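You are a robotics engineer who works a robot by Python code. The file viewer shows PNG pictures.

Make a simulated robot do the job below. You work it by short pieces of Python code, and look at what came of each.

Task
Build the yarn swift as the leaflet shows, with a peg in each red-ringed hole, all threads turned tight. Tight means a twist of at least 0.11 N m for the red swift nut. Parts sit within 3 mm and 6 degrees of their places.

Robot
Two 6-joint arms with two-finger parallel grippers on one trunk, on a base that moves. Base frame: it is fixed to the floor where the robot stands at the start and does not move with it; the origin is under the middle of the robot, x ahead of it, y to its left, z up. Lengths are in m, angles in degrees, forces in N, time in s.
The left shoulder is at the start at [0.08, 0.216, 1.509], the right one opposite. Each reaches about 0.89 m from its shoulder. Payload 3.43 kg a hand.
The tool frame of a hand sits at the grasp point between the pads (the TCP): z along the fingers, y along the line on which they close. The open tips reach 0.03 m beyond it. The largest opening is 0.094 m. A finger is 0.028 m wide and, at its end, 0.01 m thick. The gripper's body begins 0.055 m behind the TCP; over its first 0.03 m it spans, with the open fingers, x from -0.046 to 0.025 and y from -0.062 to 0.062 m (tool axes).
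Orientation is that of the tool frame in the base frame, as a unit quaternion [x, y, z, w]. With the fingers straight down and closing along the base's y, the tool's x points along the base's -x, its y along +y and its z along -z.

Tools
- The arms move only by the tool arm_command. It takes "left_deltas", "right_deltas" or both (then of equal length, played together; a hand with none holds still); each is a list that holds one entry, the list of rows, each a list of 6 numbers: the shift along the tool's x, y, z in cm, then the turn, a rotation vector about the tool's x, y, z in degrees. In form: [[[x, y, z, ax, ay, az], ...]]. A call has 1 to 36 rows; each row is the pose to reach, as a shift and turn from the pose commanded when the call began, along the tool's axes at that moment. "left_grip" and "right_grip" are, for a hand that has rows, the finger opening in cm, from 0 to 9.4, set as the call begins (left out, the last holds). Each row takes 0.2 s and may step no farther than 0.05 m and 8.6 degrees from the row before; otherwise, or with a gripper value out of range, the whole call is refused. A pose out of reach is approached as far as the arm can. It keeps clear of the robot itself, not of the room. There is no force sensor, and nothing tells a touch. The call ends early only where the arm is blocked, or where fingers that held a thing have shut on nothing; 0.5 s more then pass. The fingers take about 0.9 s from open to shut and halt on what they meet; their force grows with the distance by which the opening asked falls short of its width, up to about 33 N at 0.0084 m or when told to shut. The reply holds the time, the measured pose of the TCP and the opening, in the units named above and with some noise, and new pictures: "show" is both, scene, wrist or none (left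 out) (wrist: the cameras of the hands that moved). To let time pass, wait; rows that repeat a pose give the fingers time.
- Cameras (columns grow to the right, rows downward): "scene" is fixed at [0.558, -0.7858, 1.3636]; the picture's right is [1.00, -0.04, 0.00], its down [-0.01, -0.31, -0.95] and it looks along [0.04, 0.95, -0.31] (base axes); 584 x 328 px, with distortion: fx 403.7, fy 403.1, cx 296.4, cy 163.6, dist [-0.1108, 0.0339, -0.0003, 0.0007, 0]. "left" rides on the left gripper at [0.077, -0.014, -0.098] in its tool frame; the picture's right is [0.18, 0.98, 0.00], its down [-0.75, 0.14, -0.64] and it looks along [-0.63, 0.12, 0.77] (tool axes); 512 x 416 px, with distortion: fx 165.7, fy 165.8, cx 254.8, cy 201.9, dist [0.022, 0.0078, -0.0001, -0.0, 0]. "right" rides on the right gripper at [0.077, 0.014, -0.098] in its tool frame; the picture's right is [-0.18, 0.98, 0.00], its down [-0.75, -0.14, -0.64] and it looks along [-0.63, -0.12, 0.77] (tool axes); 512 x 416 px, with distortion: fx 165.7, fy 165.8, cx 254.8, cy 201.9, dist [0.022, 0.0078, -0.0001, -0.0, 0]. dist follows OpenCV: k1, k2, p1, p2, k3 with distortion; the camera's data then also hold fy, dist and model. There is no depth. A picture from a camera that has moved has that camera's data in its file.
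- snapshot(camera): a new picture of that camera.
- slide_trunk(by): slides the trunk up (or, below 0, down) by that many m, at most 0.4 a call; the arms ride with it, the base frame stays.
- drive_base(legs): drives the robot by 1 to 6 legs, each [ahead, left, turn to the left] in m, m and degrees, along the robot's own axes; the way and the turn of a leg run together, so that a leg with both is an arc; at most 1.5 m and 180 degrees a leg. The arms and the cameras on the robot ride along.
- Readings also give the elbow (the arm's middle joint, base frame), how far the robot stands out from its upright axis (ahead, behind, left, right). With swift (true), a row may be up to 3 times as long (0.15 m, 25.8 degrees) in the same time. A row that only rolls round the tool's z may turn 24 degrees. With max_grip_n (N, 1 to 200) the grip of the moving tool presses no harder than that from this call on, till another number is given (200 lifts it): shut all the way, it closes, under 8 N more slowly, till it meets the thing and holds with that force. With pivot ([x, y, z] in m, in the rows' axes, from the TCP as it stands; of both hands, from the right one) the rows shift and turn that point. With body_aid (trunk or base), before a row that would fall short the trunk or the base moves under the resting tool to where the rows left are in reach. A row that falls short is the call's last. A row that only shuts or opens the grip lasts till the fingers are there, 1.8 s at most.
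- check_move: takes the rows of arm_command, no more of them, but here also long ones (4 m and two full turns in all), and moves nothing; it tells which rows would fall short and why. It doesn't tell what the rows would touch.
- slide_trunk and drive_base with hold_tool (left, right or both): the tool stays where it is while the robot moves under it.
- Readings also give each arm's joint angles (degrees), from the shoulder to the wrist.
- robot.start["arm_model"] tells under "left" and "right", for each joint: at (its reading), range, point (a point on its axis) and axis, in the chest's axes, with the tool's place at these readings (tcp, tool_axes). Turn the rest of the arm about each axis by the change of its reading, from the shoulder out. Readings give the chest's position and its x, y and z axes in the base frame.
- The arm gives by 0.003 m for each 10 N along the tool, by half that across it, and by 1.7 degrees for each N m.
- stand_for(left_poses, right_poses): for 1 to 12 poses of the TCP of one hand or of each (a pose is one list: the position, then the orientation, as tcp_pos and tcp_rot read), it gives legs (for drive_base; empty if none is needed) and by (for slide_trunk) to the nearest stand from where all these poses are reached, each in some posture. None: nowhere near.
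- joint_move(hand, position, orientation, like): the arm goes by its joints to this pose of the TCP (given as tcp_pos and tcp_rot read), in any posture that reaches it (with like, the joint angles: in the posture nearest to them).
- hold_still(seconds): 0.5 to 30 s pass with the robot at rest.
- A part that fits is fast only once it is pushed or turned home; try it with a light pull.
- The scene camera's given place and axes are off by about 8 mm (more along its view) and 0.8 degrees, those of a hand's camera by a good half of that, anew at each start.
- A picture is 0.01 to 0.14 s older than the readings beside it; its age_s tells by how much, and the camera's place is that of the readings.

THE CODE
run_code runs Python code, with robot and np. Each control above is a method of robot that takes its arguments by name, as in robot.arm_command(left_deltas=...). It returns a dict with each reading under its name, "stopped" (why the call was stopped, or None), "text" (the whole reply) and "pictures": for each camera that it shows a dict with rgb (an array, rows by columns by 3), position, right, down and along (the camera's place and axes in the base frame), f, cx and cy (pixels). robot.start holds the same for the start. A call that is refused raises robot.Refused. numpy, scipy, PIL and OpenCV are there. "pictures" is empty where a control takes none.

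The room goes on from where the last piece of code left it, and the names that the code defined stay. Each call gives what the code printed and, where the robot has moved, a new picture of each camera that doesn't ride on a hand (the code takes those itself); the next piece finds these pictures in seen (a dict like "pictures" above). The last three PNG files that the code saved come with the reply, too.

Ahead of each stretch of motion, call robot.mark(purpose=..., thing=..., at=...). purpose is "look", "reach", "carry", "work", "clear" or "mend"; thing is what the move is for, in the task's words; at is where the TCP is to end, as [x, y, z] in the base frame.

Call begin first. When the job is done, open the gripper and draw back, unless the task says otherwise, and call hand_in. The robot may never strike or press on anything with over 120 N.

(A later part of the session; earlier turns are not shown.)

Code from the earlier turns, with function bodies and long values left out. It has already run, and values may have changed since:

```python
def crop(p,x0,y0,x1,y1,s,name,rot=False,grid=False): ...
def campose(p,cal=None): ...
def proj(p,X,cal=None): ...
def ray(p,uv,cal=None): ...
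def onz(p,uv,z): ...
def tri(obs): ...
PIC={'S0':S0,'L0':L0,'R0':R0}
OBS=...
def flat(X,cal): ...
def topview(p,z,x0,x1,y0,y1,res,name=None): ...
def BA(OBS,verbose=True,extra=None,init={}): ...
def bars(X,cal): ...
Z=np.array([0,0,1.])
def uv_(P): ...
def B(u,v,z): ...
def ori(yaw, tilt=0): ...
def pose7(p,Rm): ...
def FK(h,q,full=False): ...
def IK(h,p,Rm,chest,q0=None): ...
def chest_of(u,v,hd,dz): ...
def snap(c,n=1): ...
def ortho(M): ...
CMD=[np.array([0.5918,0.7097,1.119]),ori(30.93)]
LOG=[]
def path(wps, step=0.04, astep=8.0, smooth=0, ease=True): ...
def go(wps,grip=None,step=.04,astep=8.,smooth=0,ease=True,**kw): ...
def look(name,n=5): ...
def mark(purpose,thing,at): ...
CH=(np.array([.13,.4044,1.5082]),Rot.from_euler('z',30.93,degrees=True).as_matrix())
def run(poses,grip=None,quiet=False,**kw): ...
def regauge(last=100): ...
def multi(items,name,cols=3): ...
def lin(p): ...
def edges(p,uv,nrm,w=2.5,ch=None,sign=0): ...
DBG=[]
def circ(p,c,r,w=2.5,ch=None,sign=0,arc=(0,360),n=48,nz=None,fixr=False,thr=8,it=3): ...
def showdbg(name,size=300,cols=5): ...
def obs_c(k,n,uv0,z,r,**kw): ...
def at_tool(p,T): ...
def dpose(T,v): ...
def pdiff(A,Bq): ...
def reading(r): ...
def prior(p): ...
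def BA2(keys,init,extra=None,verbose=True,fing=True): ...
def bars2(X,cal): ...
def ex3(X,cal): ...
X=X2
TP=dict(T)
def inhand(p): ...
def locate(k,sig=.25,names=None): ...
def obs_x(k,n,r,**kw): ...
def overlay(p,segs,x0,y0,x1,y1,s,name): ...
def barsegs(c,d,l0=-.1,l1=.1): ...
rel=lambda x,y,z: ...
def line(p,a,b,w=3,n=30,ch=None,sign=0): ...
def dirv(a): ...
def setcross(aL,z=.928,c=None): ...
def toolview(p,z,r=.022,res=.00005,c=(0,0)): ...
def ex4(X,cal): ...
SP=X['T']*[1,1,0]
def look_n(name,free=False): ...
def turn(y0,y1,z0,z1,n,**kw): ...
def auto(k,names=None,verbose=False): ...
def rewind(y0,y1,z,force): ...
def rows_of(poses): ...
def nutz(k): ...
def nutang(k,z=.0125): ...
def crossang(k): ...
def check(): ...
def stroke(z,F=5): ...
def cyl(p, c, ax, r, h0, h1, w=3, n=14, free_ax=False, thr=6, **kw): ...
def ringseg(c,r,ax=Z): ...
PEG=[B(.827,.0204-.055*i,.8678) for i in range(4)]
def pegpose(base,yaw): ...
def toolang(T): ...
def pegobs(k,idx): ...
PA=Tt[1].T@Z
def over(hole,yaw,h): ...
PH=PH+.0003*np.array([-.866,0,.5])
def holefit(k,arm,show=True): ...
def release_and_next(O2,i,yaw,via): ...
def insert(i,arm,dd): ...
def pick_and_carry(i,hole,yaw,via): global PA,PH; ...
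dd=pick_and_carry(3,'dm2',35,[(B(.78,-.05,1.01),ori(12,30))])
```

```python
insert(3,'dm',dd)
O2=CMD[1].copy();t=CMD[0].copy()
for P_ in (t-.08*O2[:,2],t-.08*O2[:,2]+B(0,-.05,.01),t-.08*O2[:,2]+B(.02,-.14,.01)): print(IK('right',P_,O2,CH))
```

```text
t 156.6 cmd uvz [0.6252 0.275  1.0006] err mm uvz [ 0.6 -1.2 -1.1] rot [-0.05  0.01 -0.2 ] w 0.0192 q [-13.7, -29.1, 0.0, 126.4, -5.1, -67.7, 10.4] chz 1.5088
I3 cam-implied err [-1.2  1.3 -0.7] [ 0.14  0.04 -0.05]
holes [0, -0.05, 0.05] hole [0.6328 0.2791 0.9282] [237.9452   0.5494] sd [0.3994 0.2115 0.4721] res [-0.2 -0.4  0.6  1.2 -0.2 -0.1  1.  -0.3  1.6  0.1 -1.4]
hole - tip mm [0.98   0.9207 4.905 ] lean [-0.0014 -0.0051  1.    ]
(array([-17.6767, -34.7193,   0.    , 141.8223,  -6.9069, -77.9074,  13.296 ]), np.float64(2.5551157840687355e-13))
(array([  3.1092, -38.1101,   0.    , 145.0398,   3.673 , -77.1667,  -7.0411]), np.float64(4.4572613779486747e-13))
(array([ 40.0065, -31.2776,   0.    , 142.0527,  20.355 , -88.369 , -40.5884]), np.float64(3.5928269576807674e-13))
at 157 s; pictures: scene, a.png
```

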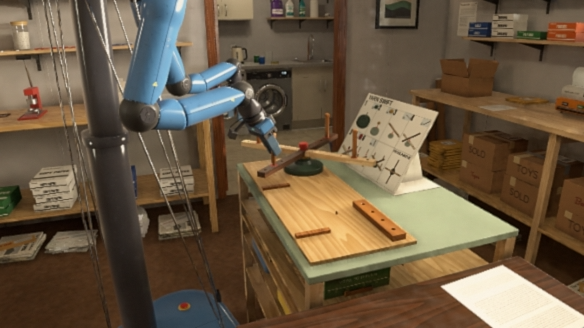

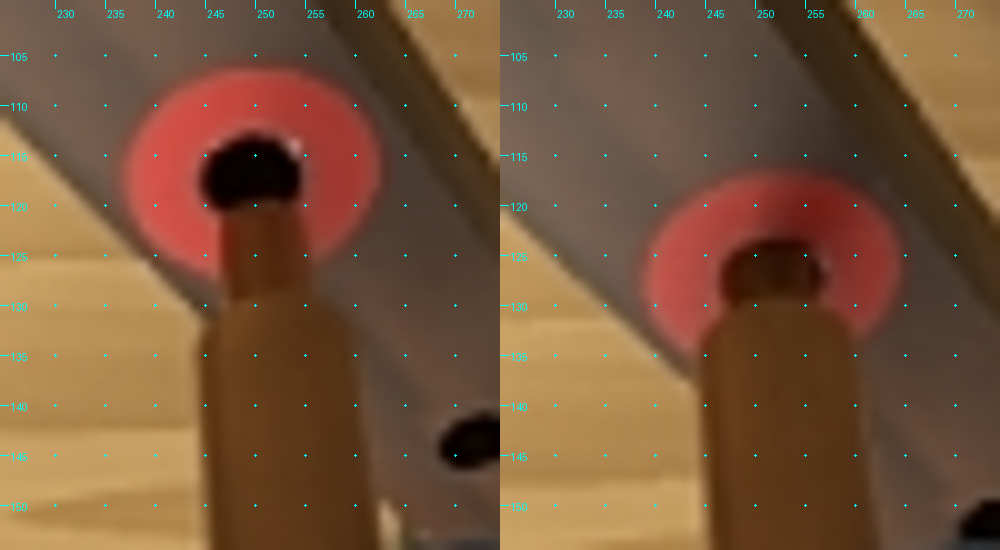

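```python
t1=CMD[0]+B(.0005,.0004,0);rem=.0112
mark('work','peg',t1-rem*Z)
run([(t1-s*rem*Z,O2) for s in (.3,.6,.85,1)])
look_n('J3');holefit('J3','dm',False)
multi([(PIC[k],225,100,275,155,10) for k in ('I3','J3')],'a.png')
```

```text
t 157.7 cmd uvz [0.6257 0.2754 0.9894] err mm uvz [-0.6 -0.4 -1.1] rot [-0.05  0.01 -0.2 ] w 0.0192 q [-13.7, -28.7, 0.0, 124.3, -5.2, -66.1, 10.6] chz 1.5088
J3 cam-implied err [0.2 0.4 0.1] [ 0.1   0.01 -0.08]
holes [0, 0.05] hole [0.632  0.2785 0.9278] [238.0089   0.1753] sd [0.4065 0.2169 0.4468] res [ 0.2  0.4 -0.3 -0.3  1.1 -0.2  0.5 -0.1 -0.4]
hole - tip mm [-0.4433 -0.0487 15.3172] lean [-0.0016 -0.0048  1.    ]
at 158 s; pictures: scene, a.png
```

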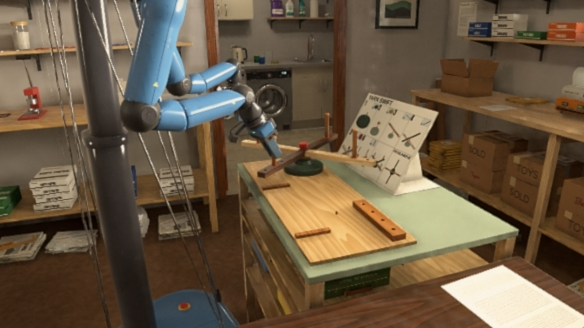

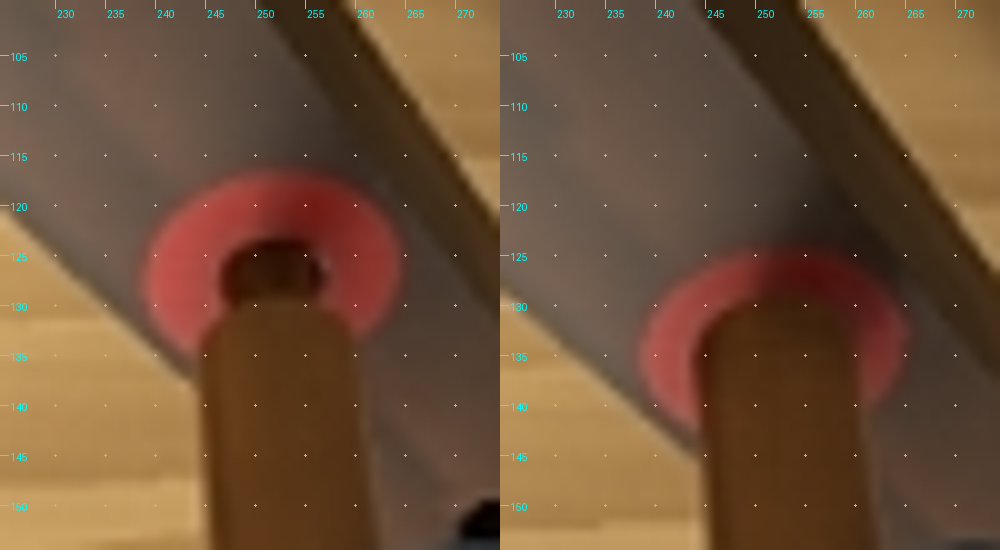

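```python
release_and_next(CMD[1].copy(),4,0,[])
e=B(.63,.05,1.065);mark('clear','yarn swift',e)
go([(B(.595,.21,1.066),ori(33,29)),(e,ori(25,22))],smooth=1,grip=9.4)
look_n('F',True);SF=snap('scene',10)
crop(PIC['C4'],0,0,512,300,3,'a.png',rot=True);crop(PIC['F'],150,0,512,270,4,'b.png',rot=True)
segs=[[X[n]+s*.008*np.array([1,0,0]),X[n]+s*.008*np.array([1,0,0])+.1*Z] for n in('dp2','dm2','lp2','lm2') for s in(-1,1)]
overlay(SF,segs+[ringseg(SP+.9525*Z,.016)],225,85,445,200,7,'c.png')
```

```text
t 160.0 cmd uvz [0.5877 0.2631 1.0587] err mm uvz [0.9 0.1 0.2] rot [-0.05  0.01 -0.2 ] w 0.0371 q [-16.8, -35.0, 0.0, 139.9, -6.5, -75.7, 12.7] chz 1.5088
C4 cam-implied err [-0.9  1.3  0.5] [ 0.09  0.13 -0.01]
Traceback (most recent call last):
  File "code78", line 4, in <module>
    go([(B(.595,.21,1.066),ori(33,29)),(e,ori(25,22))],smooth=1,grip=9.4)
    ~~^^^^^^^^^^^^^^^^^^^^^^^^^^^^^^^^^^^^^^^^^^^^^^^^^^^^^^^^^^^^^^^^^^^
  File "code13", line 37, in go
    def go(wps,grip=None,step=.04,astep=8.,smooth=0,ease=True,**kw): return run(path(wps,step,astep,smooth,ease),grip,**kw)
                                                                            ~~~^^^^^^^^^^^^^^^^^^^^^^^^^^^^^^^^^^^^^^^^^^^^
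  File "code15", line 5, in run
    if 'every row is in reach' not in c['text']: raise RuntimeError(c['text'])
                                                 ^^^^^^^^^^^^^^^^^^^^^^^^^^^^^
RuntimeError: right hand would fall short: row 3, 4, 5, 6, 7 (row 3: the arm would meet the robot's body; short by 0.009 m and 1.0 degrees; no clear posture reaches the last pose from here; it does with the base 0.0 m ahead and 0.1 to the left; it does with the tool turned by [-6.0, 14.0, 0.0] degrees about the base axes; with body_aid the robot looks for a place from which the rows are in reach)
at 160 s; pictures: scene
```

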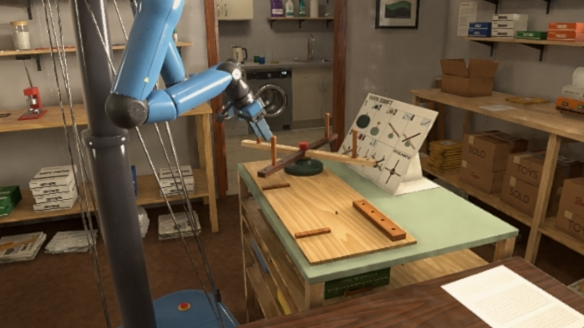

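```python
ok=None
for w1,t1_,e,t2_ in [(B(.61,.225,1.078),25,B(.70,.05,1.075),20),(B(.62,.235,1.082),24,B(.73,.06,1.075),20),(B(.635,.24,1.085),24,B(.75,.06,1.075),20)]:
    ps=path([(w1,ori(34,t1_),.025),(e,ori(28,t2_))],smooth=.6)
    c=robot.check_move(right_deltas=[rows_of(ps)]);print(c['text'])
    if 'every row is in reach' in c['text']: ok=ps;break
if ok:
    print([uv_(p_+R_@[.014,.05,.03]).round(3).tolist() for p_,R_ in ok[:4]])
    mark('clear','yarn swift',e);run(ok,grip=9.4)
    look_n('F',True);SF=snap('scene',10)
    crop(PIC['C4'],0,0,512,300,3,'a.png',rot=True);crop(PIC['F'],150,0,512,270,4,'b.png',rot=True)
    segs=[[X[n]+s*.008*np.array([1,0,0]),X[n]+s*.008*np.array([1,0,0])+.1*Z] for n in('dp2','dm2','lp2','lm2') for s in(-1,1)]
    overlay(SF,segs+[ringseg(SP+.9525*Z,.016)],225,85,445,200,7,'c.png')
```

```text
every row is in reach
[[0.58, 0.302, 1.031], [0.591, 0.282, 1.04], [0.605, 0.254, 1.045], [0.623, 0.22, 1.044]]
t 162.7 cmd uvz [0.7   0.05  1.075] err mm uvz [ 2.2 -1.6 -0.6] rot [0.1  0.15 0.12] w 0.0941 q [39.6, -6.7, 0.0, 125.9, 12.1, -102.7, -32.4] chz 1.5088
F cam-implied err [ 0.3 -0.4 -1.3] [-0.03  0.1   0.01]
at 163 s; pictures: scene, a.png, b.png, c.png
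```

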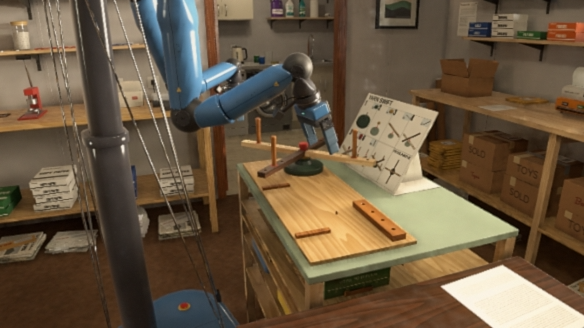

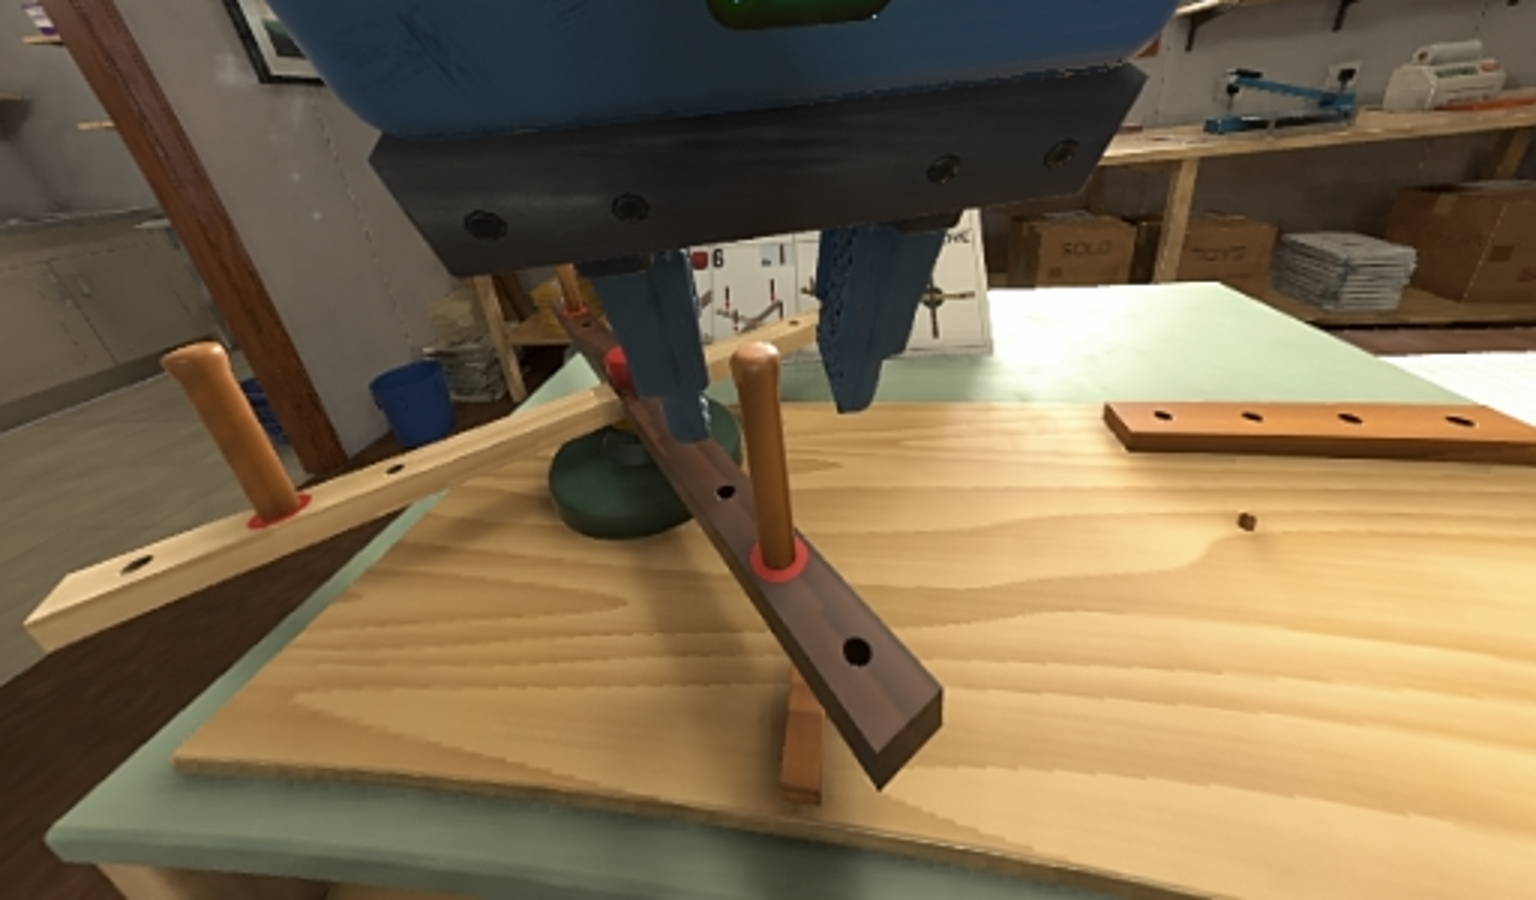

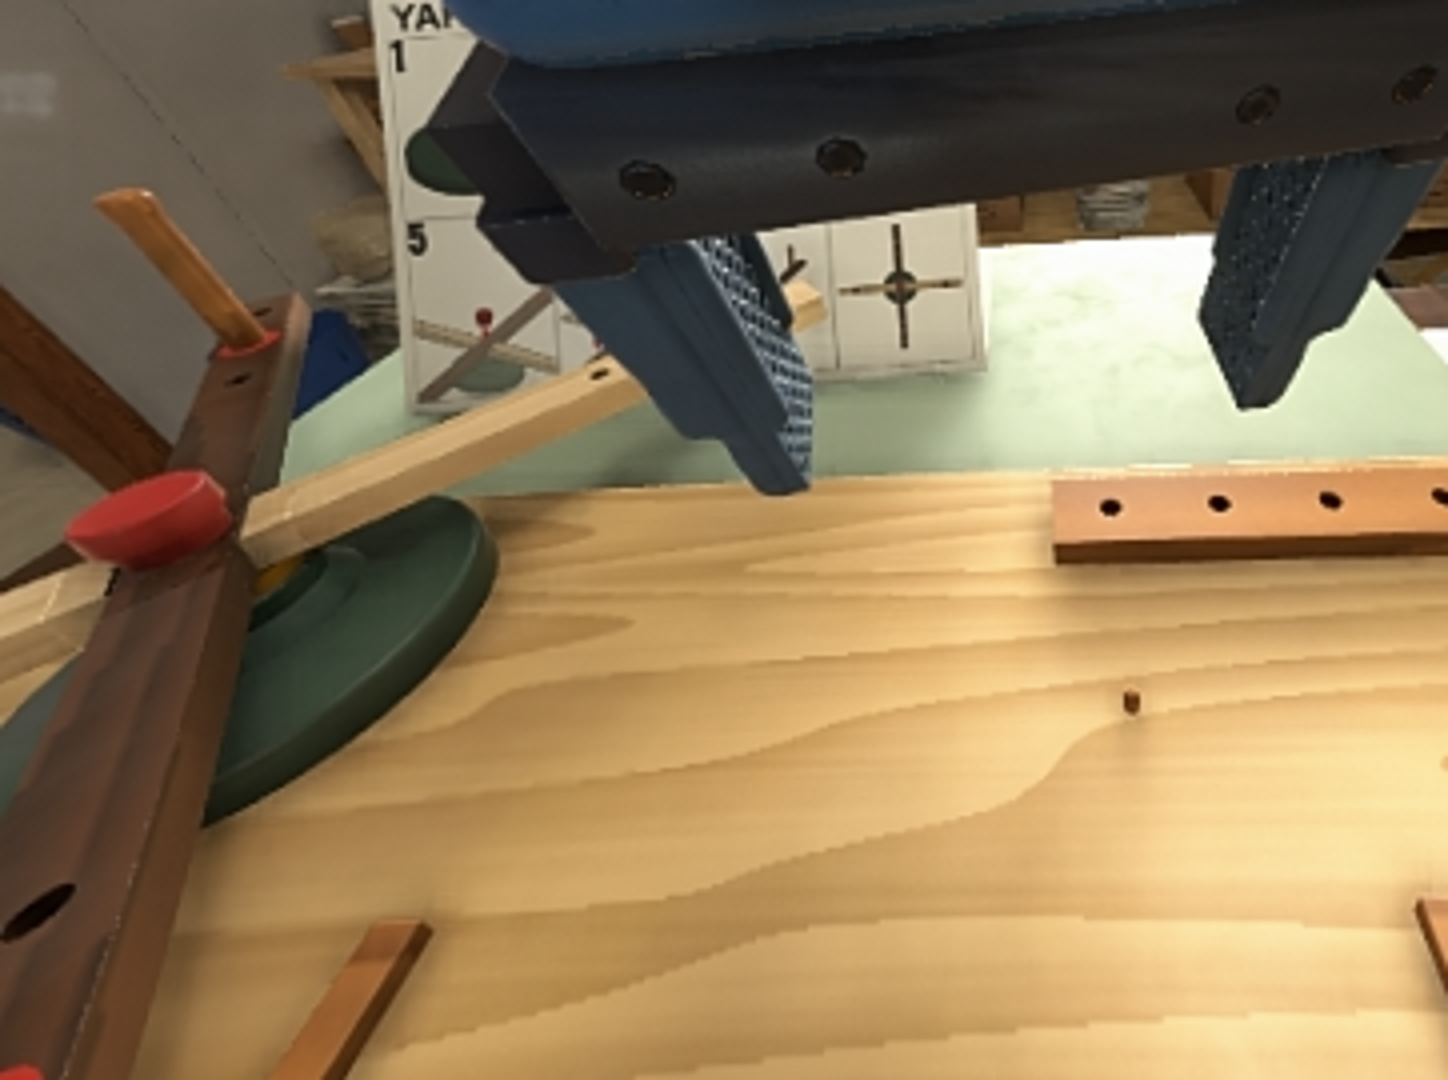

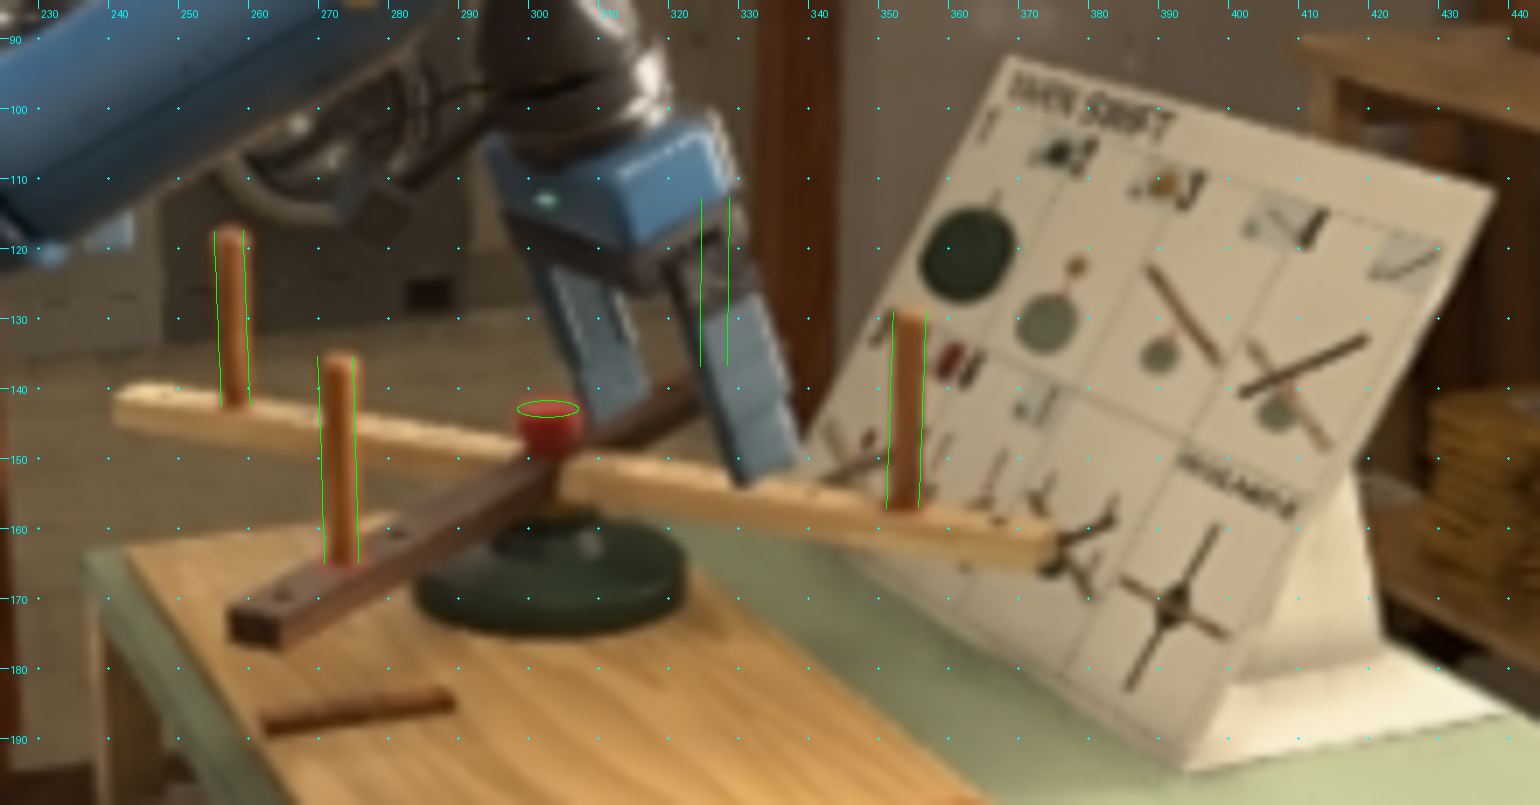

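Request:
hand_in()

```text
Handed in.
```

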